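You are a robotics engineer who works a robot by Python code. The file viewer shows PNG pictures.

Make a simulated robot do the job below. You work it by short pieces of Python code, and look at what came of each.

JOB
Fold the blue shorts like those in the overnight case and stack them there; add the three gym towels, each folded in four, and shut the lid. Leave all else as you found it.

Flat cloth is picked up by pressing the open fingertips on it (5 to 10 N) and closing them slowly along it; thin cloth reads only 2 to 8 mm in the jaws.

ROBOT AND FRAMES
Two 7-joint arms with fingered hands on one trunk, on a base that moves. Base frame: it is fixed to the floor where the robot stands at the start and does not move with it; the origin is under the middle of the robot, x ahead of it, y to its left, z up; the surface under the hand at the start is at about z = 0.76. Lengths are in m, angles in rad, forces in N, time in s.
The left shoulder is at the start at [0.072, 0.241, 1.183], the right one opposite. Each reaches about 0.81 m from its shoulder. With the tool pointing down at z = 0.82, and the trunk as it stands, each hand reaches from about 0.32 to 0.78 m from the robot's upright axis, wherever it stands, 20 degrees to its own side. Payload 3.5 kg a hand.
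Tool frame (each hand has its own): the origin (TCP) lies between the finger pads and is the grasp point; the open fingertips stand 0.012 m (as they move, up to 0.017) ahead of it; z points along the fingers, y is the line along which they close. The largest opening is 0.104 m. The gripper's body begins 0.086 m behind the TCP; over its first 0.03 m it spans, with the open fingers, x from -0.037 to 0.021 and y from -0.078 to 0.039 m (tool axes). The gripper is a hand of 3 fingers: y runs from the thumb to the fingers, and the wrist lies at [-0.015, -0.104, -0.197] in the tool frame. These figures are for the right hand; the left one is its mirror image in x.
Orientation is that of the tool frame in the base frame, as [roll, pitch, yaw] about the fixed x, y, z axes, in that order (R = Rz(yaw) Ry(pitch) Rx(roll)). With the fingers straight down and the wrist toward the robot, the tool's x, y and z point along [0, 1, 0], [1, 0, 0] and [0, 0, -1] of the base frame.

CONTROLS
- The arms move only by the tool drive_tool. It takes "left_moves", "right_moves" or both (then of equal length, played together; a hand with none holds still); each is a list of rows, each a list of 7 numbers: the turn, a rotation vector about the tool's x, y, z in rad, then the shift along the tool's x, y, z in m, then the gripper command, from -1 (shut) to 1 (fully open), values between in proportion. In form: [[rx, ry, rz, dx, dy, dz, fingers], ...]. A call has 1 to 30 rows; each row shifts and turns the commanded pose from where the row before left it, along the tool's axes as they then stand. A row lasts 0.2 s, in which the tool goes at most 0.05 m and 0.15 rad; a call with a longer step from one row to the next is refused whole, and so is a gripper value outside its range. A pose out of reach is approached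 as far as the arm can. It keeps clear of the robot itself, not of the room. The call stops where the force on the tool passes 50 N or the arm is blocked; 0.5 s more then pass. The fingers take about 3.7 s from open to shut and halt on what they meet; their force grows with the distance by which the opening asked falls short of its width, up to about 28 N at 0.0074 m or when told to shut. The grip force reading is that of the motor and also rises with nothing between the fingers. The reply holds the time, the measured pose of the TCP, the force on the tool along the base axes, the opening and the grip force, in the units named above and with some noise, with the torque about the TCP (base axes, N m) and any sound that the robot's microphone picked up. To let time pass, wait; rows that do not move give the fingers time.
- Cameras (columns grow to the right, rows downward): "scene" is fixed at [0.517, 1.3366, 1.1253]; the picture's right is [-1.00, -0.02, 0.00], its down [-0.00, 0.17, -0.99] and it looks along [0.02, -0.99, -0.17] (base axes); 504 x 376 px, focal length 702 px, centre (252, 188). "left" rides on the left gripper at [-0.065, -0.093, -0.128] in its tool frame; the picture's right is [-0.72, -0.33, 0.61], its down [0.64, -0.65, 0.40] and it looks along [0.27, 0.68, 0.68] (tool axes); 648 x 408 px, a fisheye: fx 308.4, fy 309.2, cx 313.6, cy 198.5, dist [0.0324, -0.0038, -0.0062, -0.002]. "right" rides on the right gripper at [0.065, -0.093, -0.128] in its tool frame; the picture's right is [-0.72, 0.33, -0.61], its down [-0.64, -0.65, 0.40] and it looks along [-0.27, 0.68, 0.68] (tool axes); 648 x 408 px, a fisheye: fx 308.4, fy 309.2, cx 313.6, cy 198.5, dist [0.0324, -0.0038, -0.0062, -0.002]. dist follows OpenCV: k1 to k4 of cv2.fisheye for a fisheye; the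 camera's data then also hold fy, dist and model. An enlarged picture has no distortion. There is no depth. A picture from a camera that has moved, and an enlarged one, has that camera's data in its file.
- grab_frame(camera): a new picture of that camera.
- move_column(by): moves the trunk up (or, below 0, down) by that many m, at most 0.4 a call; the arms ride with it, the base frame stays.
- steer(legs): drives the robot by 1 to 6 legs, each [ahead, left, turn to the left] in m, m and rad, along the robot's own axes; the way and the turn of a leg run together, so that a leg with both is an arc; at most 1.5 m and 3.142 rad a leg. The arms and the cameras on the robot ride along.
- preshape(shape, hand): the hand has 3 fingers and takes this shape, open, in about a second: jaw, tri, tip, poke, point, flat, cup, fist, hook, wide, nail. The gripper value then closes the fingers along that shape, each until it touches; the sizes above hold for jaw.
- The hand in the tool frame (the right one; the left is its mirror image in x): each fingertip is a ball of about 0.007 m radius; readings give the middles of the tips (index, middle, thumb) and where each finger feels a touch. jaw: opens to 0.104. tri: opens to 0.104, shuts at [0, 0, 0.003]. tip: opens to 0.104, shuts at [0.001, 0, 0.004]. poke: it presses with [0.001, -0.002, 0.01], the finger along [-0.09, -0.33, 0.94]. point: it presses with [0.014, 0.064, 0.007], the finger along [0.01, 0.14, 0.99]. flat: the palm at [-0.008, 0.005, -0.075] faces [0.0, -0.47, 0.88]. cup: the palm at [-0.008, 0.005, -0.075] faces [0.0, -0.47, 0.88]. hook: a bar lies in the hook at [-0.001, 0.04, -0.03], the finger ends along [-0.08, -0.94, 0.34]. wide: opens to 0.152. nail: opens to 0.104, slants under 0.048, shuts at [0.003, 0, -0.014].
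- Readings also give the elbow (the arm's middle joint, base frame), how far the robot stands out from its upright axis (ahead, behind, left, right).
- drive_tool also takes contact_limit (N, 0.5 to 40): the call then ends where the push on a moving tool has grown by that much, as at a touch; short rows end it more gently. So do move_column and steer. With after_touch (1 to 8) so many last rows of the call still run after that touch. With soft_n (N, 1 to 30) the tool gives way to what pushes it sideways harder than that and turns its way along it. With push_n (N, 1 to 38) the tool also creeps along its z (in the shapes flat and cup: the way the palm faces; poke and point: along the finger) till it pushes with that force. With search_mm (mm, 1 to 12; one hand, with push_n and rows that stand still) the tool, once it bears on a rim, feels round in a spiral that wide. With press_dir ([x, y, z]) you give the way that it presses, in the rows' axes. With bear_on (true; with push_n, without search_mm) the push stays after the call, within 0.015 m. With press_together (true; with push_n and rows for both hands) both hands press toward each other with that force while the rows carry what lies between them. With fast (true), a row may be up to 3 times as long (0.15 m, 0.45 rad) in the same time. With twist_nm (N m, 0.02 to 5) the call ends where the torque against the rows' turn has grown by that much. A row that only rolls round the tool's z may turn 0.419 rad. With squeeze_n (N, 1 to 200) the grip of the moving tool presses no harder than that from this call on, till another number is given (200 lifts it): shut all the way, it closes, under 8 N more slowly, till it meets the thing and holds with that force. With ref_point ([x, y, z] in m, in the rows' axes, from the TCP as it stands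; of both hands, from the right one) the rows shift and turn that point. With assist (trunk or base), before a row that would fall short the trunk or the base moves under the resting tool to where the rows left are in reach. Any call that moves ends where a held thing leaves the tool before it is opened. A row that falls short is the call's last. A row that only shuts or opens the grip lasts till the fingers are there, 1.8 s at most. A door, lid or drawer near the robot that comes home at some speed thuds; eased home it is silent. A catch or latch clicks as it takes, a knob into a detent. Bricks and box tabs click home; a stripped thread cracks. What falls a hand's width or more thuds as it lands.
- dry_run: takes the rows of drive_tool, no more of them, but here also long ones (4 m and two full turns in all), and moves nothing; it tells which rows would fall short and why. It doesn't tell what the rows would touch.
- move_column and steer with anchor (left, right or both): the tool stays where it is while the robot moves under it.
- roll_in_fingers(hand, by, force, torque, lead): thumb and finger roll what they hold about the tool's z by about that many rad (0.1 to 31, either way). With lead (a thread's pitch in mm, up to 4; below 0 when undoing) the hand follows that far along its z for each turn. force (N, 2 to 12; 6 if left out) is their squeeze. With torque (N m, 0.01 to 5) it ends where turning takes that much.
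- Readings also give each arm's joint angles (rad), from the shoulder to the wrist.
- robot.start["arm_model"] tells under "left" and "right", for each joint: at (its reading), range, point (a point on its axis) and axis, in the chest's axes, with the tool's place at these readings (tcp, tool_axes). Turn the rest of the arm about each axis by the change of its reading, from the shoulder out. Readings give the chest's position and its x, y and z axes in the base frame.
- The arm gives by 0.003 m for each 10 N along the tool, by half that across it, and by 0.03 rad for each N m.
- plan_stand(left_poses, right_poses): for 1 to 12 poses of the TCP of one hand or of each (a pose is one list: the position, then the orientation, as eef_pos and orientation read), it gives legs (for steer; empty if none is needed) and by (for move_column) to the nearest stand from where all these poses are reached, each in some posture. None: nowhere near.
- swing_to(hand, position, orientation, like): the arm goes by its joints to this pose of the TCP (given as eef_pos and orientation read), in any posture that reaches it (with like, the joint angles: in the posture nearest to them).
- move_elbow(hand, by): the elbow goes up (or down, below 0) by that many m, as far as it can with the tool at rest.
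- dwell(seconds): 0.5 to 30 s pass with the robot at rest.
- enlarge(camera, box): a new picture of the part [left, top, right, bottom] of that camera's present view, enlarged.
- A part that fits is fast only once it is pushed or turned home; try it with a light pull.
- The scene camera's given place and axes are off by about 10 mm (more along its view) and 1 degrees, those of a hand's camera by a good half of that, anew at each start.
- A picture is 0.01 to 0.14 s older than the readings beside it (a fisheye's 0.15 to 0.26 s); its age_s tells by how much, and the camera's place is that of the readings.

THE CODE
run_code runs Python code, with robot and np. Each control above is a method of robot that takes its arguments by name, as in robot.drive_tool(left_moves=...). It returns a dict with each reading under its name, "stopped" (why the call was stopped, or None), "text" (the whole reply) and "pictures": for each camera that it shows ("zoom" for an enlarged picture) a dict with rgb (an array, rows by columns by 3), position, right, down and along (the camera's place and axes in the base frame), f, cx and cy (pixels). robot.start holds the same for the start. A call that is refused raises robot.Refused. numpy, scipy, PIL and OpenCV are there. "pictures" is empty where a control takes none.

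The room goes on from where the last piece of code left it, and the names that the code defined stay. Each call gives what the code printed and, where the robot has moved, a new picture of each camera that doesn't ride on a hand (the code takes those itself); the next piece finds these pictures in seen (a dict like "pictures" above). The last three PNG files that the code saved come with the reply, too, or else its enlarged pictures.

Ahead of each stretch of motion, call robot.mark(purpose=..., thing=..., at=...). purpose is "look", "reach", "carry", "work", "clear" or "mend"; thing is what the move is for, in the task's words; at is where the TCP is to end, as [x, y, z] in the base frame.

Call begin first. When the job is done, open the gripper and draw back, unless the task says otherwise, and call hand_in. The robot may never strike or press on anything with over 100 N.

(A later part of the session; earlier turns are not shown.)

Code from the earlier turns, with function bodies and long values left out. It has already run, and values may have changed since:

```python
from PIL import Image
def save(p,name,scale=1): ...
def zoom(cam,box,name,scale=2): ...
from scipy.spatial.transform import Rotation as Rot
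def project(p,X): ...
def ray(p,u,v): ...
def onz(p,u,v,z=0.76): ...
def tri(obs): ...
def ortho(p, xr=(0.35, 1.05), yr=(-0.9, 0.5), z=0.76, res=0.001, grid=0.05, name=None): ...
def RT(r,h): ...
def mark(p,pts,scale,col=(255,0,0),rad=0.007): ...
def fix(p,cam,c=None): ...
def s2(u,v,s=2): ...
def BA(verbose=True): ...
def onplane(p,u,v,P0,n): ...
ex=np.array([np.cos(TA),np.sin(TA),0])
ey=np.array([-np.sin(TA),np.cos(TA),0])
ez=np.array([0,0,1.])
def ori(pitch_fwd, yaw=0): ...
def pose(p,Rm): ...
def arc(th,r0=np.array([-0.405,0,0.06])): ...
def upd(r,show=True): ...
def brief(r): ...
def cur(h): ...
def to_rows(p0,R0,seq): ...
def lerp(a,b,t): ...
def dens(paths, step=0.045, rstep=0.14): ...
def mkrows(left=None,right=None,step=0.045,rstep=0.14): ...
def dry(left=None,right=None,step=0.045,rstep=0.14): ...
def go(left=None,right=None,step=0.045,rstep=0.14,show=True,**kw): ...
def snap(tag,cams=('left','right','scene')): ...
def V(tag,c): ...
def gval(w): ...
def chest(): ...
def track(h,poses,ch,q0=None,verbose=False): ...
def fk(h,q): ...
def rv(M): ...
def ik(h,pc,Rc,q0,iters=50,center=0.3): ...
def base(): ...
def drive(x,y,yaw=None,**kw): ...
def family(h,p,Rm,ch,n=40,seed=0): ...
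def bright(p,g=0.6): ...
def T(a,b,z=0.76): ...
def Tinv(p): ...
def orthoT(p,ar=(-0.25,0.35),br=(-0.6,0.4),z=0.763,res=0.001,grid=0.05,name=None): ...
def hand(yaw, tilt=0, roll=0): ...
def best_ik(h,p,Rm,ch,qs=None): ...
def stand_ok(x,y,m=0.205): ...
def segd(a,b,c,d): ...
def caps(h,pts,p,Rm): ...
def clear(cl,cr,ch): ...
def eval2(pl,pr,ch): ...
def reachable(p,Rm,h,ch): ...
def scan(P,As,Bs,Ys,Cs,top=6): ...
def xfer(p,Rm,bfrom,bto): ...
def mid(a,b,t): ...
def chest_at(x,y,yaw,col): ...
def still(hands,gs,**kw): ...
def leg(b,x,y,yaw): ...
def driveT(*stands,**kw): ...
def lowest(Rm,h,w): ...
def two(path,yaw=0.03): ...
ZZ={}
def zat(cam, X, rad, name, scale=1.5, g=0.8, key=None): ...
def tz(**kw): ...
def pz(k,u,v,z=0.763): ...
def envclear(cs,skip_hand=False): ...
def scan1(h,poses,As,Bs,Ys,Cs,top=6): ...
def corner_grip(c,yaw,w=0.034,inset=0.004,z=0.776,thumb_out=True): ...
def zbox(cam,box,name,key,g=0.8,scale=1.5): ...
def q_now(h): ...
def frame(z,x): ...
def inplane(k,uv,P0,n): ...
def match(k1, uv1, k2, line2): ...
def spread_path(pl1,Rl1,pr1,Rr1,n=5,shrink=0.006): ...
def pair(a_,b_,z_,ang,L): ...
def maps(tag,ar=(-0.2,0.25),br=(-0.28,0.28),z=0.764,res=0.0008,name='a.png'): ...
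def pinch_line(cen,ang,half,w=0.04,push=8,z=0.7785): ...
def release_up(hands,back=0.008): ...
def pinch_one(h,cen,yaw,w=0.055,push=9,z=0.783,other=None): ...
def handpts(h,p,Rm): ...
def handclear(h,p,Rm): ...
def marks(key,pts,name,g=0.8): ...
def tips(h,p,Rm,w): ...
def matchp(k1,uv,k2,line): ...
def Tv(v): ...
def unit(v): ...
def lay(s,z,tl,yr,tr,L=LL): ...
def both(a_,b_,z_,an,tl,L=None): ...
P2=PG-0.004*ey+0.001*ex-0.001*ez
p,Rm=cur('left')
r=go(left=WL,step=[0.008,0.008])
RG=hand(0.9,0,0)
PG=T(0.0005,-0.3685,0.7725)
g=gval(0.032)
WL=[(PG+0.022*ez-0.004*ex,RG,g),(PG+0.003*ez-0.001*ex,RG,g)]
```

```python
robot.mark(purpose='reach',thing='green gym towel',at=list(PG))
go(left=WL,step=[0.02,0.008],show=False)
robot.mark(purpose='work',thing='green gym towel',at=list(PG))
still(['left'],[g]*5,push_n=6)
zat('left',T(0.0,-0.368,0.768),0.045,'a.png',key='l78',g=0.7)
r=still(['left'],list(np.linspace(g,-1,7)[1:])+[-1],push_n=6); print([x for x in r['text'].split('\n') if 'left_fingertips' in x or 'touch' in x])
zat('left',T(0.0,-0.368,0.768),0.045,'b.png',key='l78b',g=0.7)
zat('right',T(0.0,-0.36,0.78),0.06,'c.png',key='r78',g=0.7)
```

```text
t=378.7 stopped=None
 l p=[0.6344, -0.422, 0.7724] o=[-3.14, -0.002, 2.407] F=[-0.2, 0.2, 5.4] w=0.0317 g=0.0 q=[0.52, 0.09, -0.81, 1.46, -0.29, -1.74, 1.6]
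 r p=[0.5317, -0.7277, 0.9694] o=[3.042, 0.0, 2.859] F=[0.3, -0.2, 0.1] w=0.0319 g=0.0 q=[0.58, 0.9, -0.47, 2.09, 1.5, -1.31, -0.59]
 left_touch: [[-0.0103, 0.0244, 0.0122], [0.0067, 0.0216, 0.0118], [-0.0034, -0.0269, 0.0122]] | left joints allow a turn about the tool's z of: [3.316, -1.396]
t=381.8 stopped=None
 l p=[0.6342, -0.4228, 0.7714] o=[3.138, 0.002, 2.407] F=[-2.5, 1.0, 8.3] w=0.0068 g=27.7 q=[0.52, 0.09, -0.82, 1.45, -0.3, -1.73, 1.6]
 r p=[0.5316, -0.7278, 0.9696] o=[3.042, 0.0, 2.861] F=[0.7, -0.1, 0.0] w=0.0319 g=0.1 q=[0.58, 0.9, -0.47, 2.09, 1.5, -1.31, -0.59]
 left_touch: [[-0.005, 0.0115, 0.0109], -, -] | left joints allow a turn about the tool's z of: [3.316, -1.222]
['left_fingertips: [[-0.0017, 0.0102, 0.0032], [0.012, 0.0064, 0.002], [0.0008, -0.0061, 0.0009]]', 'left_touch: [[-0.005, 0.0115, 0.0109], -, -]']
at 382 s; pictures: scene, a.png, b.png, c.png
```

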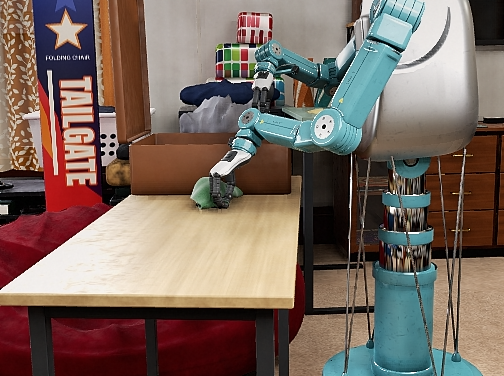

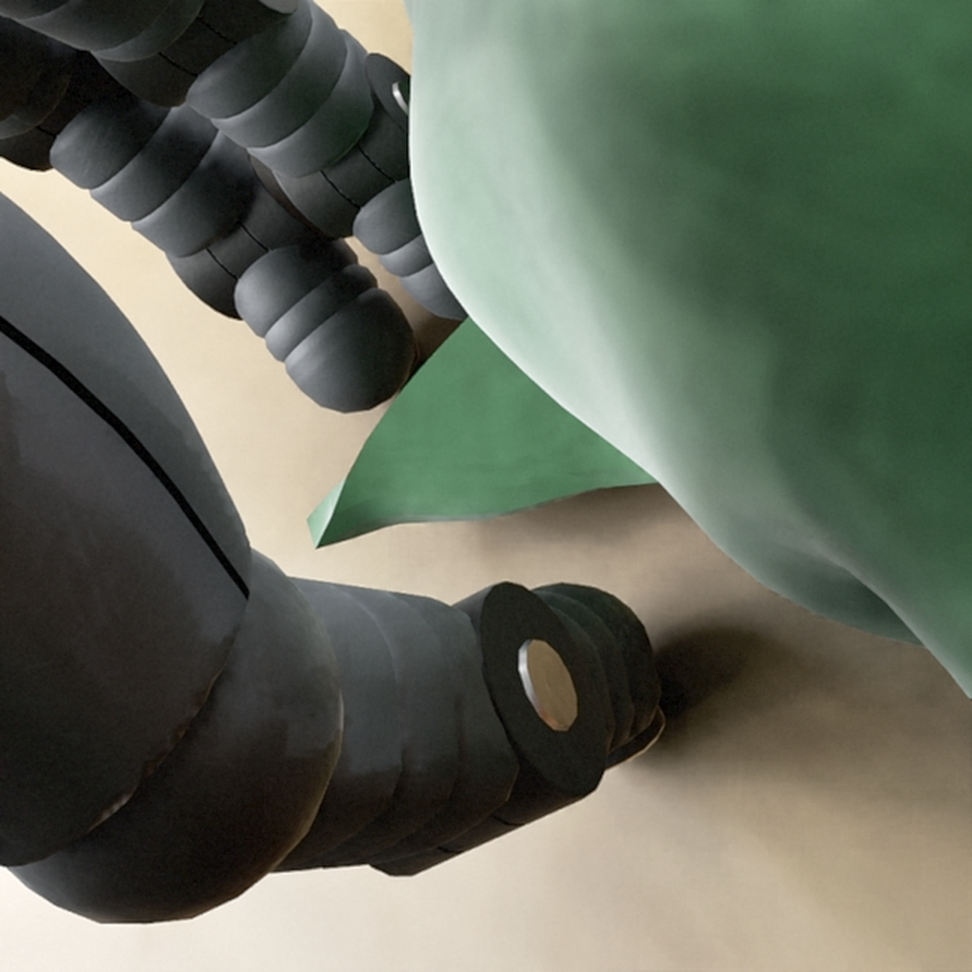

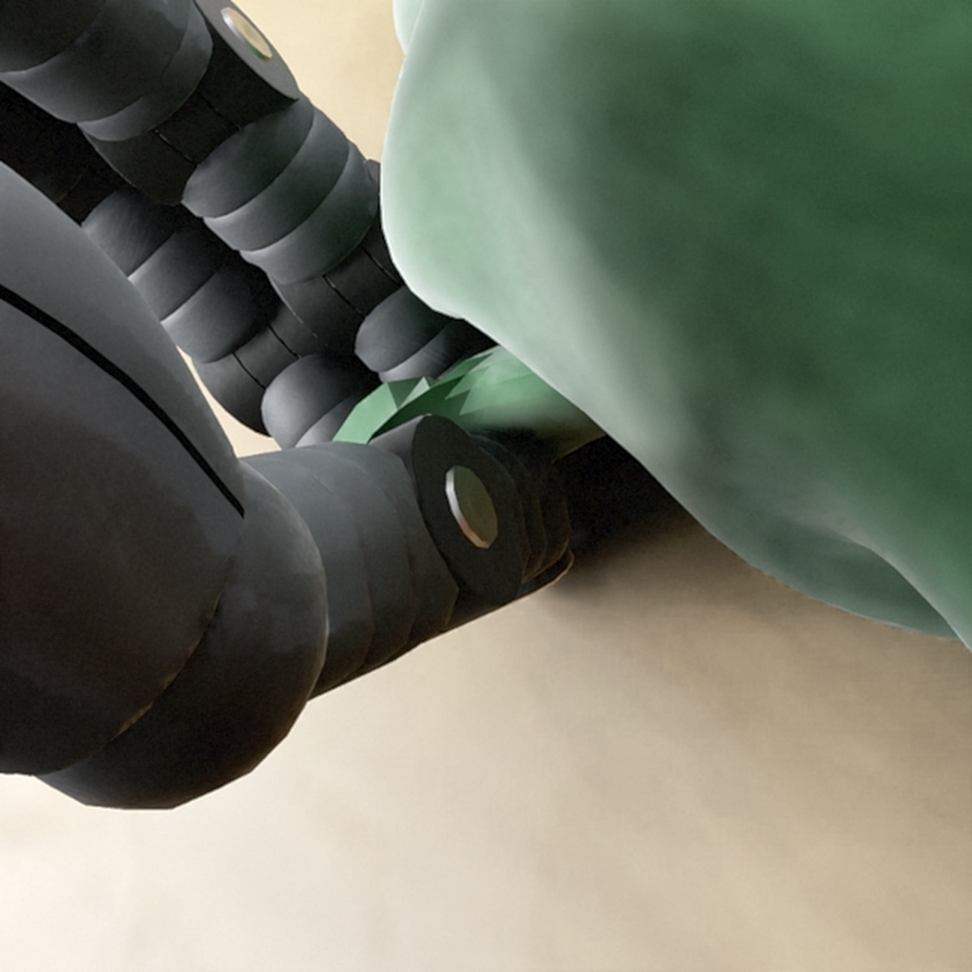

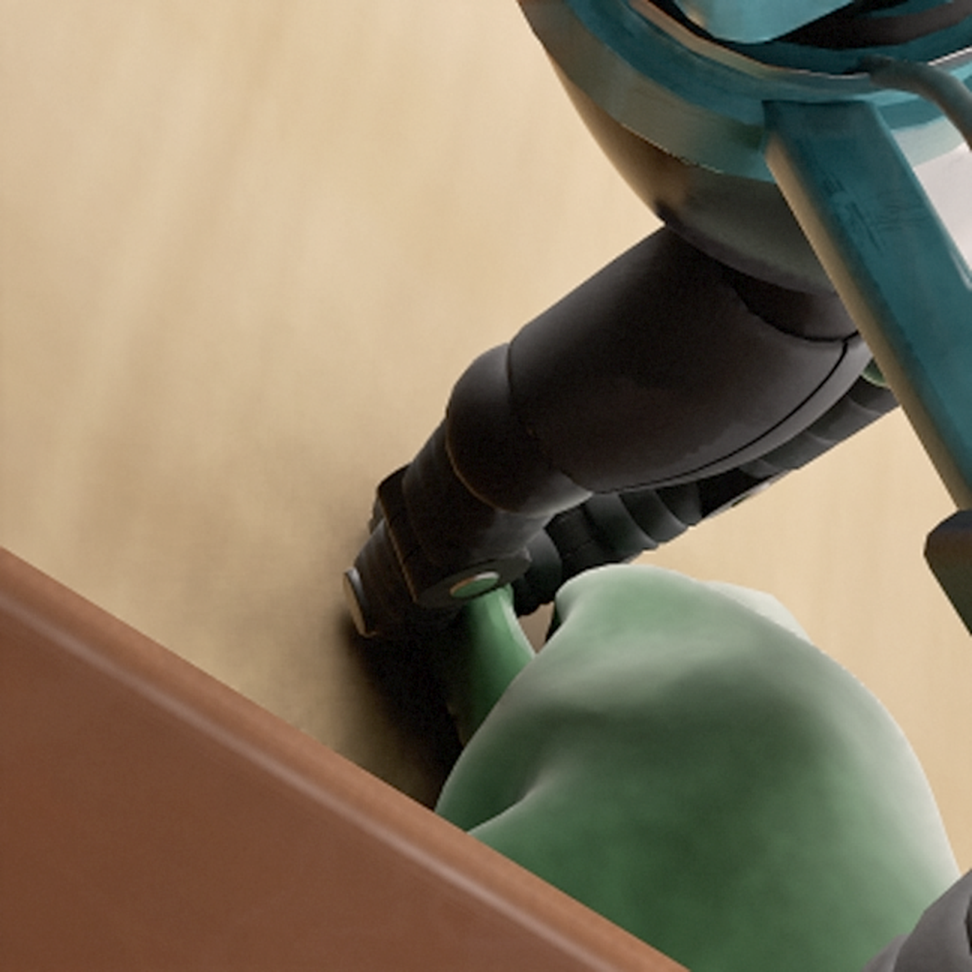

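```python
p,Rm=cur('left')
WL=[(p+0.012*ez-0.008*ex+0.008*ey,),(T(-0.02,-0.34,0.82),hand(0.75,0.05,0.05)),(T(-0.015,-0.33,0.92),hand(0.45,0.1,0.15)),(T(0.0,-0.35,1.06),hand(0.15,0.15,0.25)),(T(0.01,-0.40,1.21),hand(-0.1,0.25,0.35))]
WR=[(None,),(None,),(T(-0.08,-0.69,0.98),hand(1.35,0.2)),(T(-0.07,-0.70,0.99),hand(1.3,0.3)),(T(-0.06,-0.70,1.0),hand(1.25,0.4))]
t=dry(left=WL,right=WR)
if t.startswith('every'):
    robot.mark(purpose='carry',thing='green gym towel',at=list(WL[-1][0]))
    r=go(left=WL,right=WR,step=[0.008,0.018,0.027,0.035,0.04])
    if not r['stopped']:
        p=cur('left')[0]
        zat('scene',p-0.2*ez,0.24,'a.png',key='s79')
        zat('right',p-0.2*ez,0.22,'b.png',key='r79')
        zat('left',p-0.1*ez,0.13,'c.png',key='l79')
```

```text
14 rows: every row is in reach
left fingertips at the last pose, as now bent (base frame): [[0.657, -0.459, 1.205], [0.655, -0.443, 1.211], [0.642, -0.452, 1.205]]
right fingertips at the last pose, as now bent (base frame): [[0.559, -0.726, 1.005], [0.575, -0.732, 1.005], [0.549, -0.769, 0.987]]
t=387.8 stopped=None
 l p=[0.6463, -0.4536, 1.2073] o=[2.888, -0.334, 1.498] F=[-1.1, -0.5, -0.9] w=0.0024 g=27.8 q=[2.31, 0.4, -1.77, 2.0, 1.2, -1.61, 1.39]
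 r p=[0.5562, -0.75, 1.0001] o=[2.742, -0.003, 2.759] F=[0.1, -0.7, -0.6] w=0.0319 g=0.0 q=[0.38, 0.94, -0.22, 2.0, 1.77, -1.12, -0.8]
 left joints allow a turn about the tool's z of: [2.967, -2.269] | right joints allow a turn about the tool's z of: [2.967, -2.793]
at 389 s; pictures: scene, a.png, b.png, c.png
```

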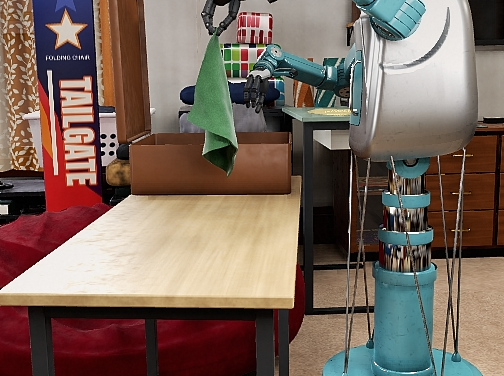

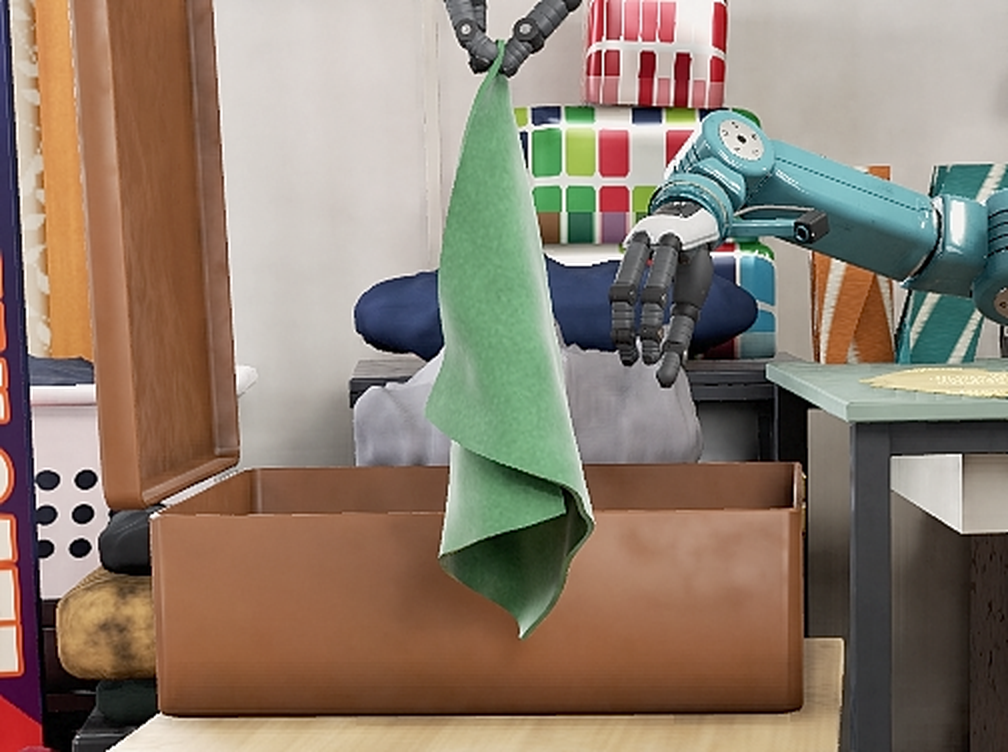

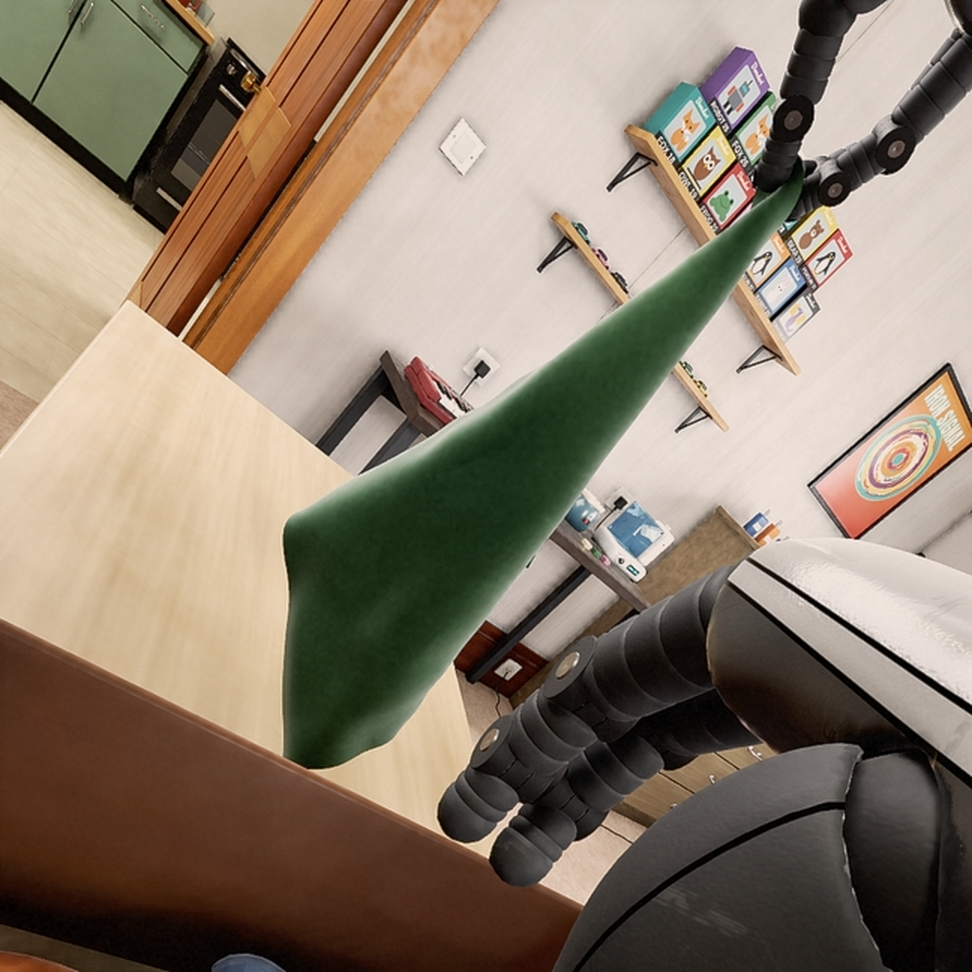

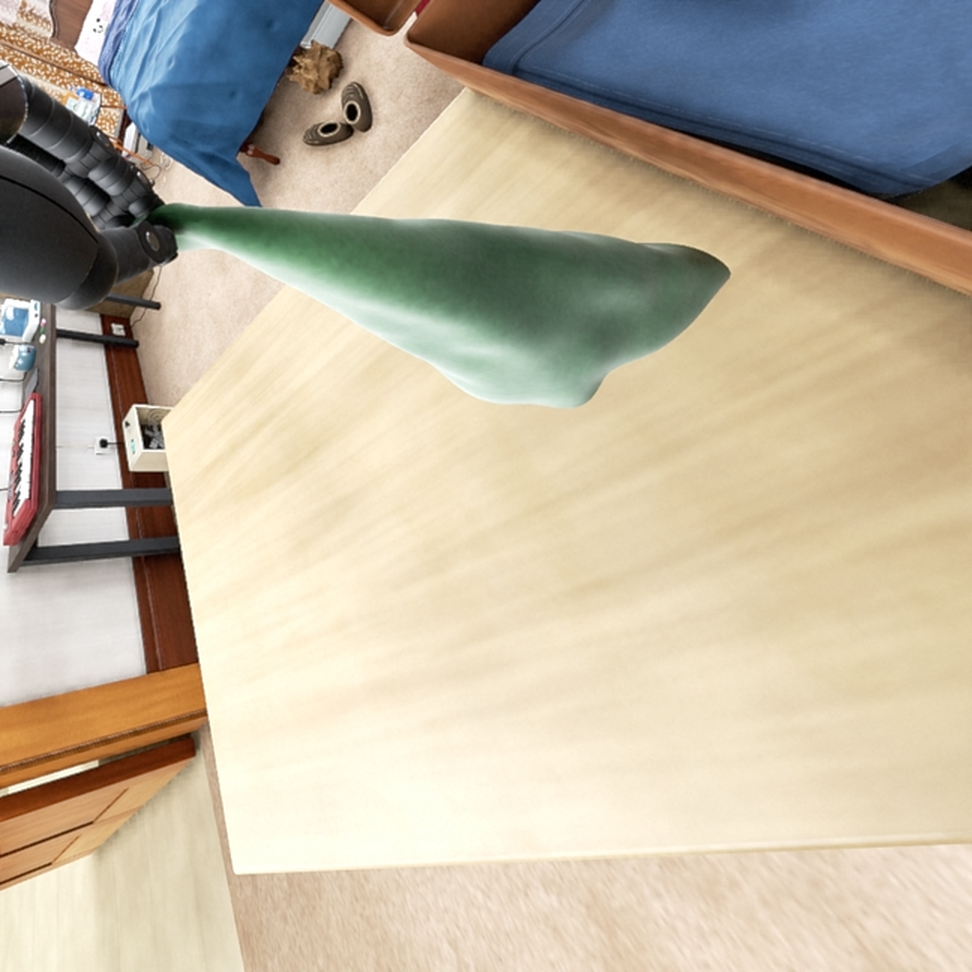

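```python
robot.mark(purpose='carry',thing='green gym towel',at=list(T(0.02,0.05,1.21)))
driveT((-0.478,-0.05,0))
p=cur('left')[0]
zat('scene',p-0.2*ez,0.22,'a.png',key='s80')
WL=[(T(0.015,0.055,1.21),hand(-0.85,0.25,0.35)),(T(0.02,0.06,1.21),hand(-1.6,0.25,0.35))]
WR=[(T(-0.05,-0.22,1.02),hand(0.7,0.3,0.4),gval(0.034)),(T(-0.02,-0.16,1.05),hand(0.15,0.15,0.85),gval(0.034))]
t=dry(left=WL,right=WR)
if t.startswith('every'):
    robot.mark(purpose='reach',thing='green gym towel',at=list(T(0.04,0.02,1.0)))
    go(left=WL,right=WR,step=0.04,rstep=0.11)
    upd(robot.dwell(seconds=1.5),False)
    p=cur('left')[0]
    zat('scene',p-0.2*ez,0.22,'b.png',key='s81')
    zat('right',p-0.2*ez,0.17,'c.png',key='r81')
```

```text
t=392.1 stopped=None
 l p=[0.6745, -0.0005, 1.207] o=[2.888, -0.34, 1.504] F=[-0.9, -0.4, 0.1] w=0.0024 g=28.2 q=[2.31, 0.4, -1.77, 2.0, 1.2, -1.61, 1.38]
 r p=[0.5845, -0.2969, 0.9996] o=[2.744, -0.003, 2.762] F=[0.7, -0.4, 0.1] w=0.0319 g=0.1 q=[0.38, 0.94, -0.22, 2.0, 1.76, -1.12, -0.8]
 base T [-0.4783 -0.0412] -0.0016588054321927947 hands T [0.0143 0.0548 1.207 ] [-0.058  -0.2464  0.9996]
12 rows: every row is in reach
left fingertips at the last pose, as now bent (base frame): [[0.677, -0.007, 1.208], [0.69, 0.0, 1.213], [0.679, 0.009, 1.207]]
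right fingertips at the last pose, as now bent (base frame): [[0.649, -0.204, 1.056], [0.652, -0.215, 1.043], [0.603, -0.213, 1.045]]
t=396.7 stopped=None
 l p=[0.6805, 0.0053, 1.21] o=[2.873, -0.336, -0.002] F=[-0.8, 0.7, -1.3] w=0.0011 g=27.5 q=[1.92, 0.86, -1.45, 1.76, 2.12, -0.93, -0.81]
 r p=[0.6279, -0.2128, 1.0501] o=[2.914, -0.837, 1.832] F=[0.1, -0.9, -0.5] w=0.0339 g=0.2 q=[0.45, 0.78, -0.33, 2.18, 1.15, -0.95, 0.8]
 left joints allow a turn about the tool's z of: [2.443, -3.316] | right joints allow a turn about the tool's z of: [2.269, -3.491]
at 399 s; pictures: scene, a.png, b.png, c.png
```

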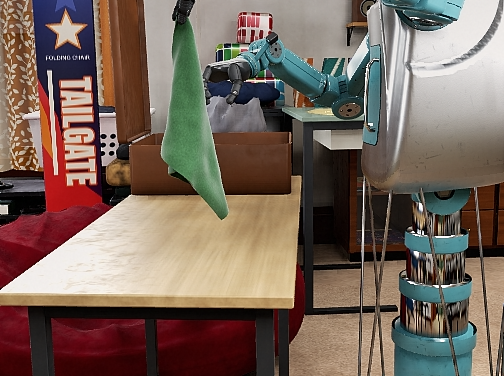

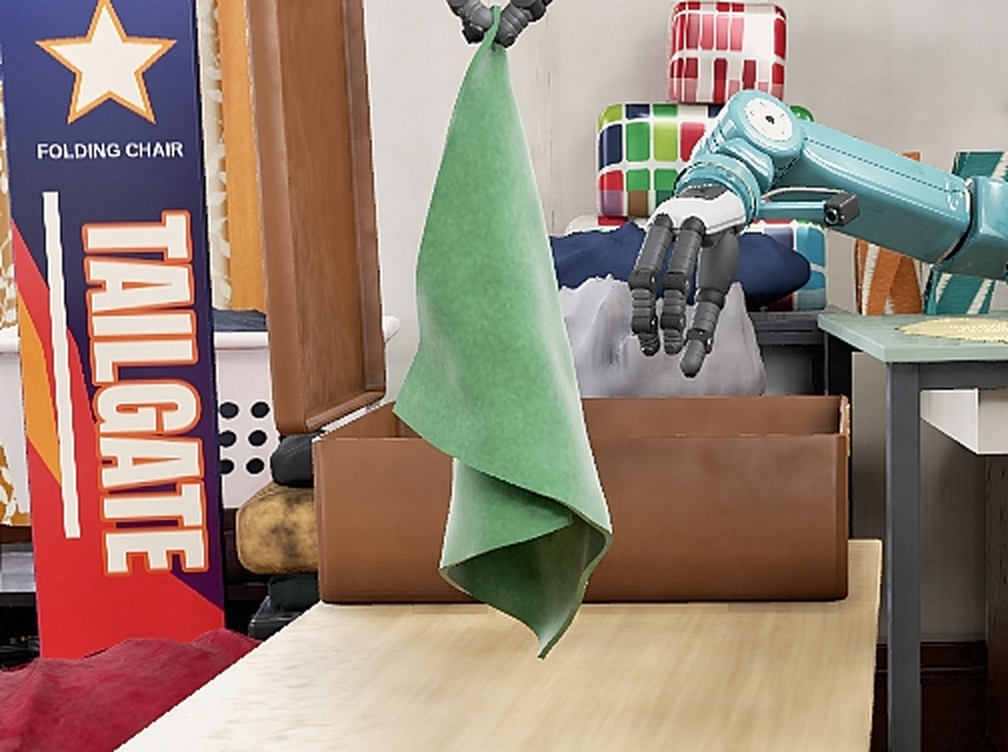

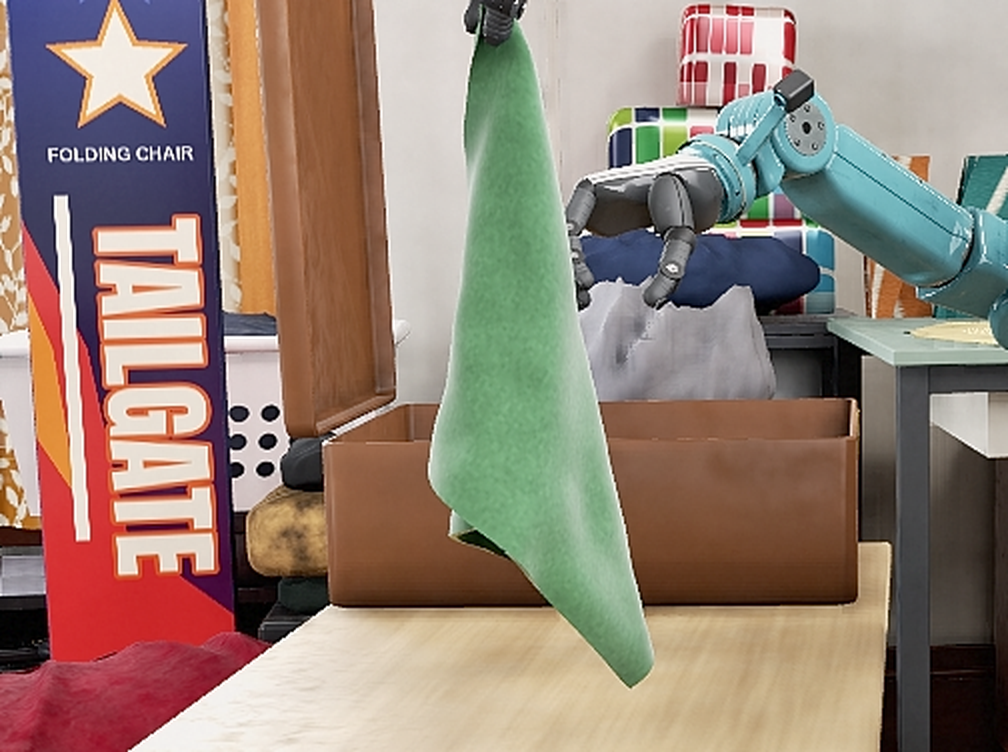

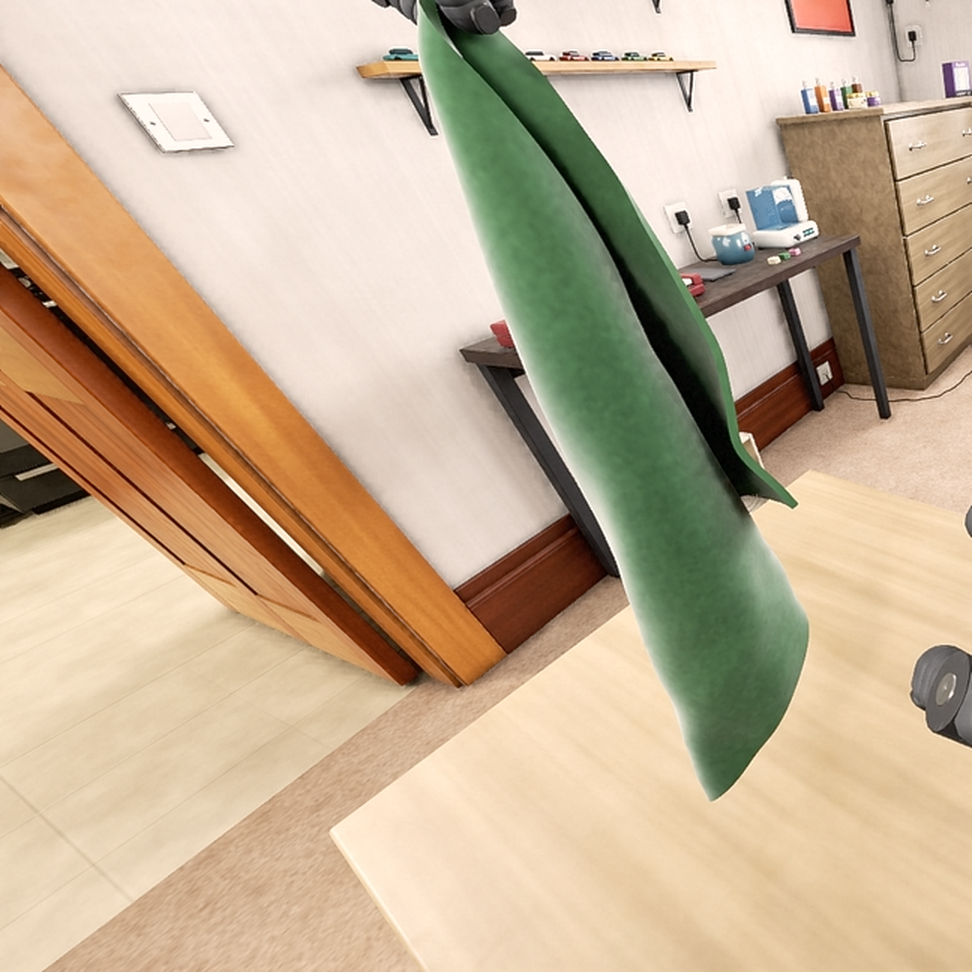

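```python
p=cur('left')[0]
zat('left',p,0.035,'a.png',key='l81',g=0.7)
zat('right',p-0.02*ez,0.05,'b.png',key='r81t',g=0.6)
# earlier scene view carried along with the left hand's turn
def carried(z,P0,R0,P1,R1):
    Q=R1@R0.T; w=dict(z); w['position']=P1+Q@(z['position']-P0)
    for k in('right','down','along'): w[k]=Q@z[k]
    return w
P0=np.array([0.6745,-0.0005,1.207]); R0=Rot.from_euler('xyz',[2.888,-0.34,1.504]).as_matrix()
ZZ['s80c']=carried(ZZ['s80'],P0,R0,*cur('left'))
print('corner',tz(s80c=(393,411),r81=(794,505)),'tip',tz(s80c=(541,657),s81=(632,686)),'inner',tz(s80c=(570,523),s81=(452,537)))
edge=[(794,505),(760,470),(738,440),(725,400),(718,345),(690,295),(655,235),(620,185)]
for uv in [(403,385),(417,345),(417,300),(425,230)]: print(matchp('s80c',uv,'r81',edge))
print(Tinv(ZZ['r81']['position']))
zat('right',T(0.04,0.0,0.99),0.06,'c.png',key='r81c',g=0.6)
```

```text
corner (array([ 0.034 , -0.0072,  0.9933]), 0.0006) tip (array([-0.0496,  0.0562,  0.8281]), 0.0022) inner (array([0.0466, 0.0984, 0.9256]), 0.0031)
(array([ 0.0309, -0.001 ,  1.0082]), 0.0003, array([772., 483.]))
(array([0.0283, 0.0083, 1.0315]), 0.0003, array([740., 443.]))
(array([0.0305, 0.01  , 1.0571]), 0.0002, array([724., 395.]))
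(array([0.0391, 0.0194, 1.0974]), 0.0003, array([695., 304.]))
[-0.1109 -0.2253  1.1694]
at 402 s; pictures: a.png, b.png, c.png
```

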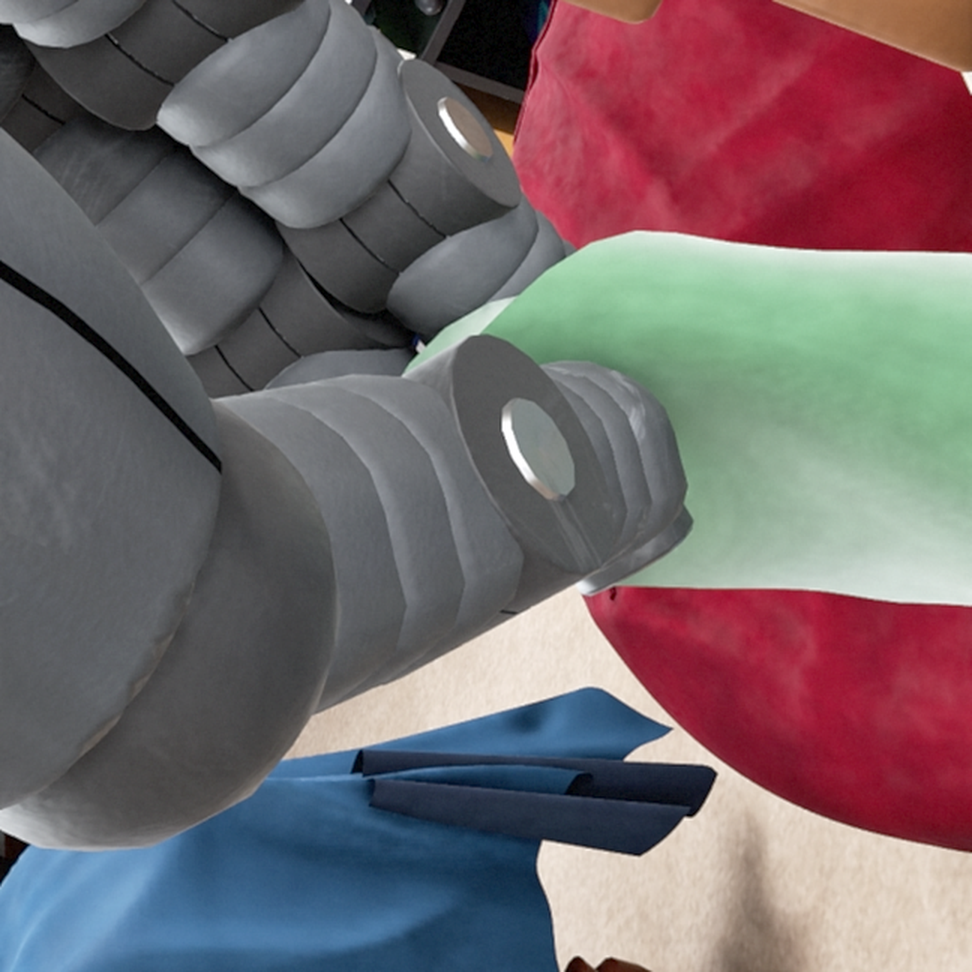

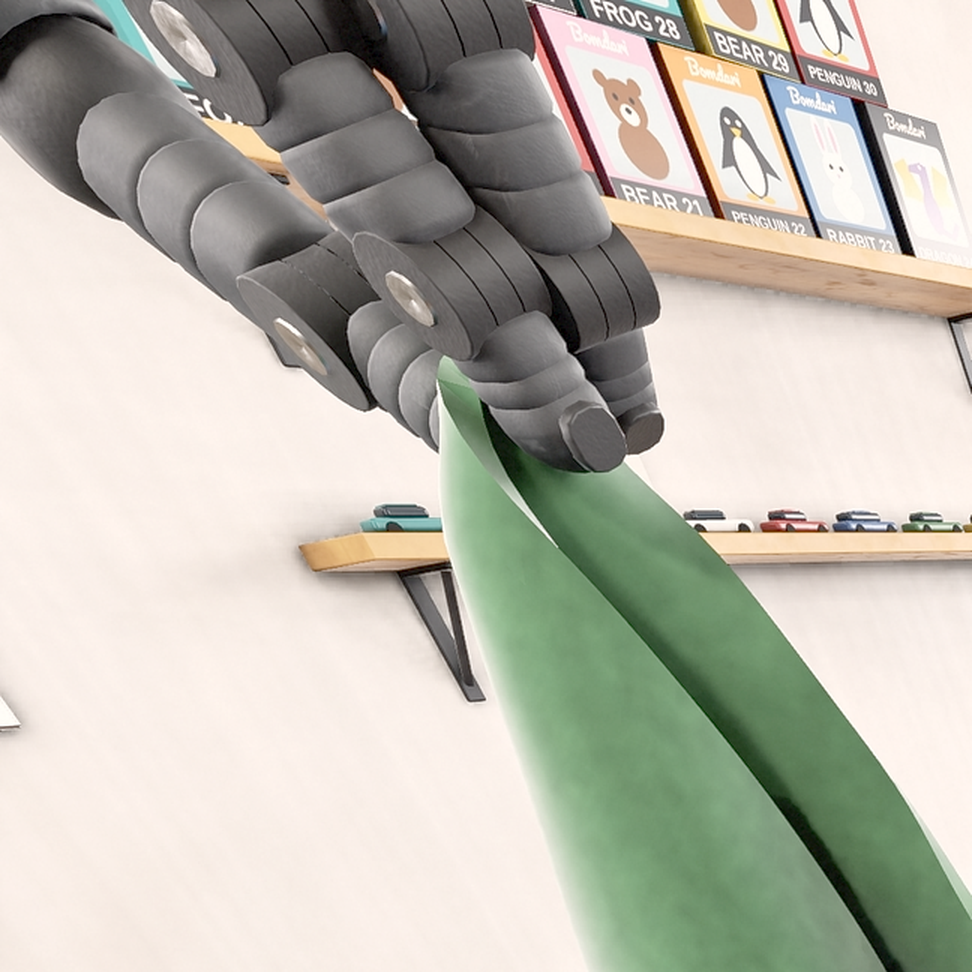

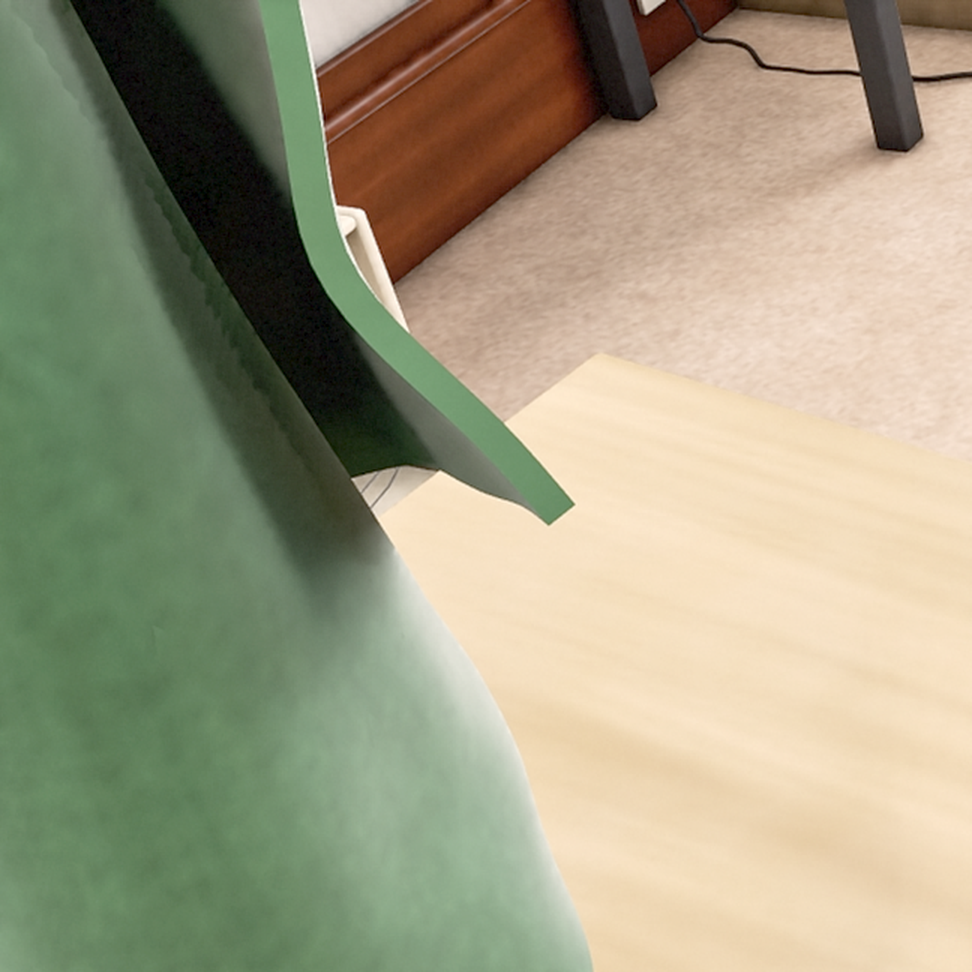

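```python
low=[(555,520),(520,503),(480,490),(440,470),(400,466),(355,478)]
B=[matchp('s80c',uv,'r81c',low) for uv in [(410,426),(430,441),(455,458),(490,474)]]
for q in B: print(q)
cn=np.array([0.034,-0.0072,0.9933]); s_=unit(B[1][0]-cn); up_=unit([-0.14,0.37,0.92]); print(s_,s_@up_)
zz=s_; xx=unit(up_-zz*(zz@up_)); yy=np.cross(zz,xx); print('x',xx.round(2),'y',yy.round(2),'z',zz.round(2))
RR=np.column_stack([Tv(xx),Tv(yy),Tv(zz)]); PR=T(*(cn+0.018*zz+0.02*xx)); print(Tinv(PR),np.linalg.norm(PR-cur('left')[0]))
pre=PR-0.05*RR[:,2]
t=dry(right=[(pre,RR,gval(0.028)),(PR,)])
m,c,bl,br=eval2(cur('left'),(PR,RR),chest()); print(m,c)
```

```text
(array([0.0381, 0.0041, 0.9852]), 0.0, array([509., 499.]))
(array([0.0447, 0.0173, 0.977 ]), 0.0001, array([495., 495.]))
(array([0.0522, 0.0336, 0.9678]), 0.0, array([473., 486.]))
(array([0.0598, 0.0554, 0.9592]), 0.0001, array([429., 469.]))
[ 0.3417  0.7825 -0.5206] -0.2369153755364932
x [-0.06  0.57  0.82] y [ 0.94 -0.25  0.24] z [ 0.34  0.78 -0.52]
[0.0389 0.0183 1.0003] 0.21496655731888228
6 rows: every row is in reach
right fingertips at the last pose, as now bent (base frame): [[0.72, -0.039, 1.009], [0.72, -0.049, 0.995], [0.675, -0.029, 0.993]]
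0.47053349328957317 0.07855921420838394
at 402 s; pictures: scene
```

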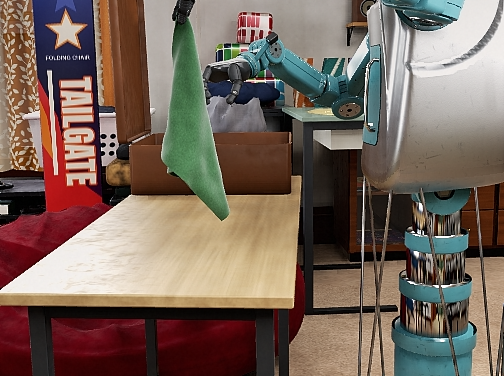

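```python
PR=T(*(cn+0.015*zz+0.018*xx)); pre=PR-0.05*RR[:,2]
robot.mark(purpose='reach',thing='green gym towel',at=list(PR))
go(right=[(pre,RR,gval(0.026))],step=0.03,show=False)
zat('right',PR,0.055,'a.png',key='r82',g=0.6); marks('r82',tips('right',PR,RR,0.026)+[PR],'a.png',g=0.6)
zat('left',PR,0.09,'b.png',key='l82',g=0.6)
```

```text
at 405 s; pictures: scene, a.png, b.png
```

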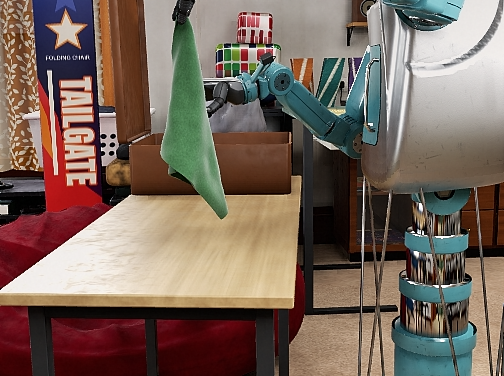

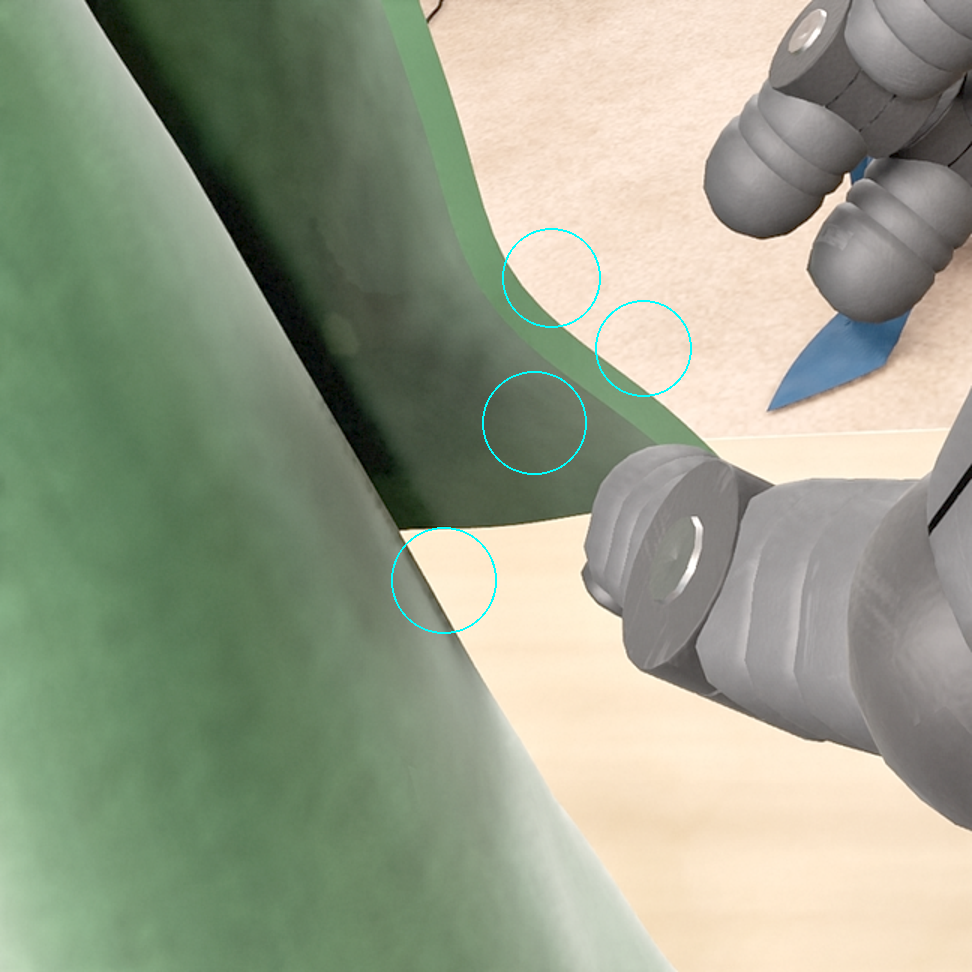

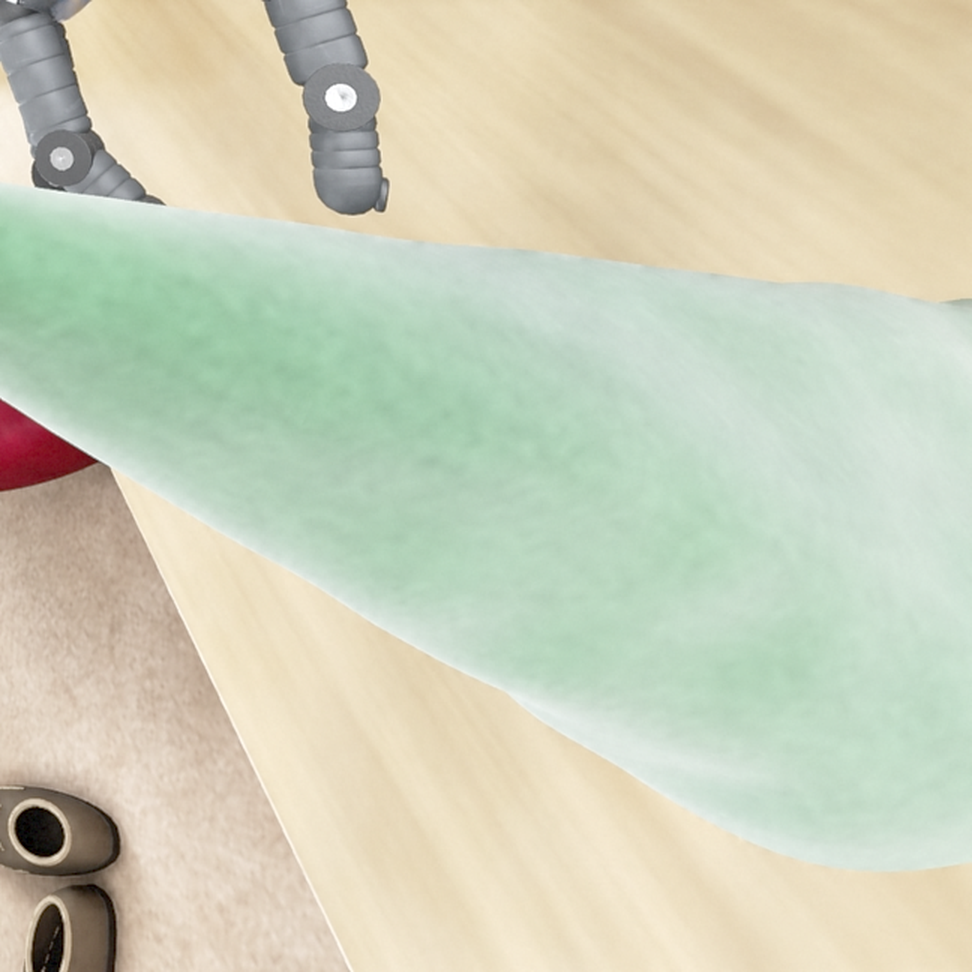

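```python
print(tz(r81c=(322,270),r82=(488,283)))
go(right=[(PR,)],step=0.013,show=False)
zat('right',PR,0.05,'a.png',key='r83',g=0.6)
robot.mark(purpose='work',thing='green gym towel',at=list(PR))
r=still(['right'],[-1,-1]); print([x for x in r['text'].split('\n') if 'right_fingertips' in x or 'touch' in x])
zat('right',PR,0.05,'b.png',key='r83b',g=0.6)
print(np.linalg.norm(cur('left')[0]-cur('right')[0]))
```

```text
(array([0.0282, 0.0091, 1.0289]), 0.0009)
t=408.5 stopped=None
 l p=[0.6805, 0.0054, 1.21] o=[2.873, -0.336, -0.002] F=[-1.2, 0.5, -1.2] w=0.0011 g=28.3 q=[1.94, 0.86, -1.48, 1.76, 2.14, -0.92, -0.82]
 r p=[0.6963, -0.0427, 0.9997] o=[2.708, -0.957, 1.62] F=[-0.1, -1.5, 0.6] w=0.0000 g=28.2 q=[0.47, 0.2, -0.76, 1.95, -0.07, -0.84, 1.48]
 right joints allow a turn about the tool's z of: [0.698, -5.76]
['right_fingertips: [[0.0065, 0.0029, 0.0041], [-0.0115, -0.0008, 0.0032], [-0.0001, -0.0068, 0.0031]]']
0.21630843719097037
at 409 s; pictures: scene, a.png, b.png
```

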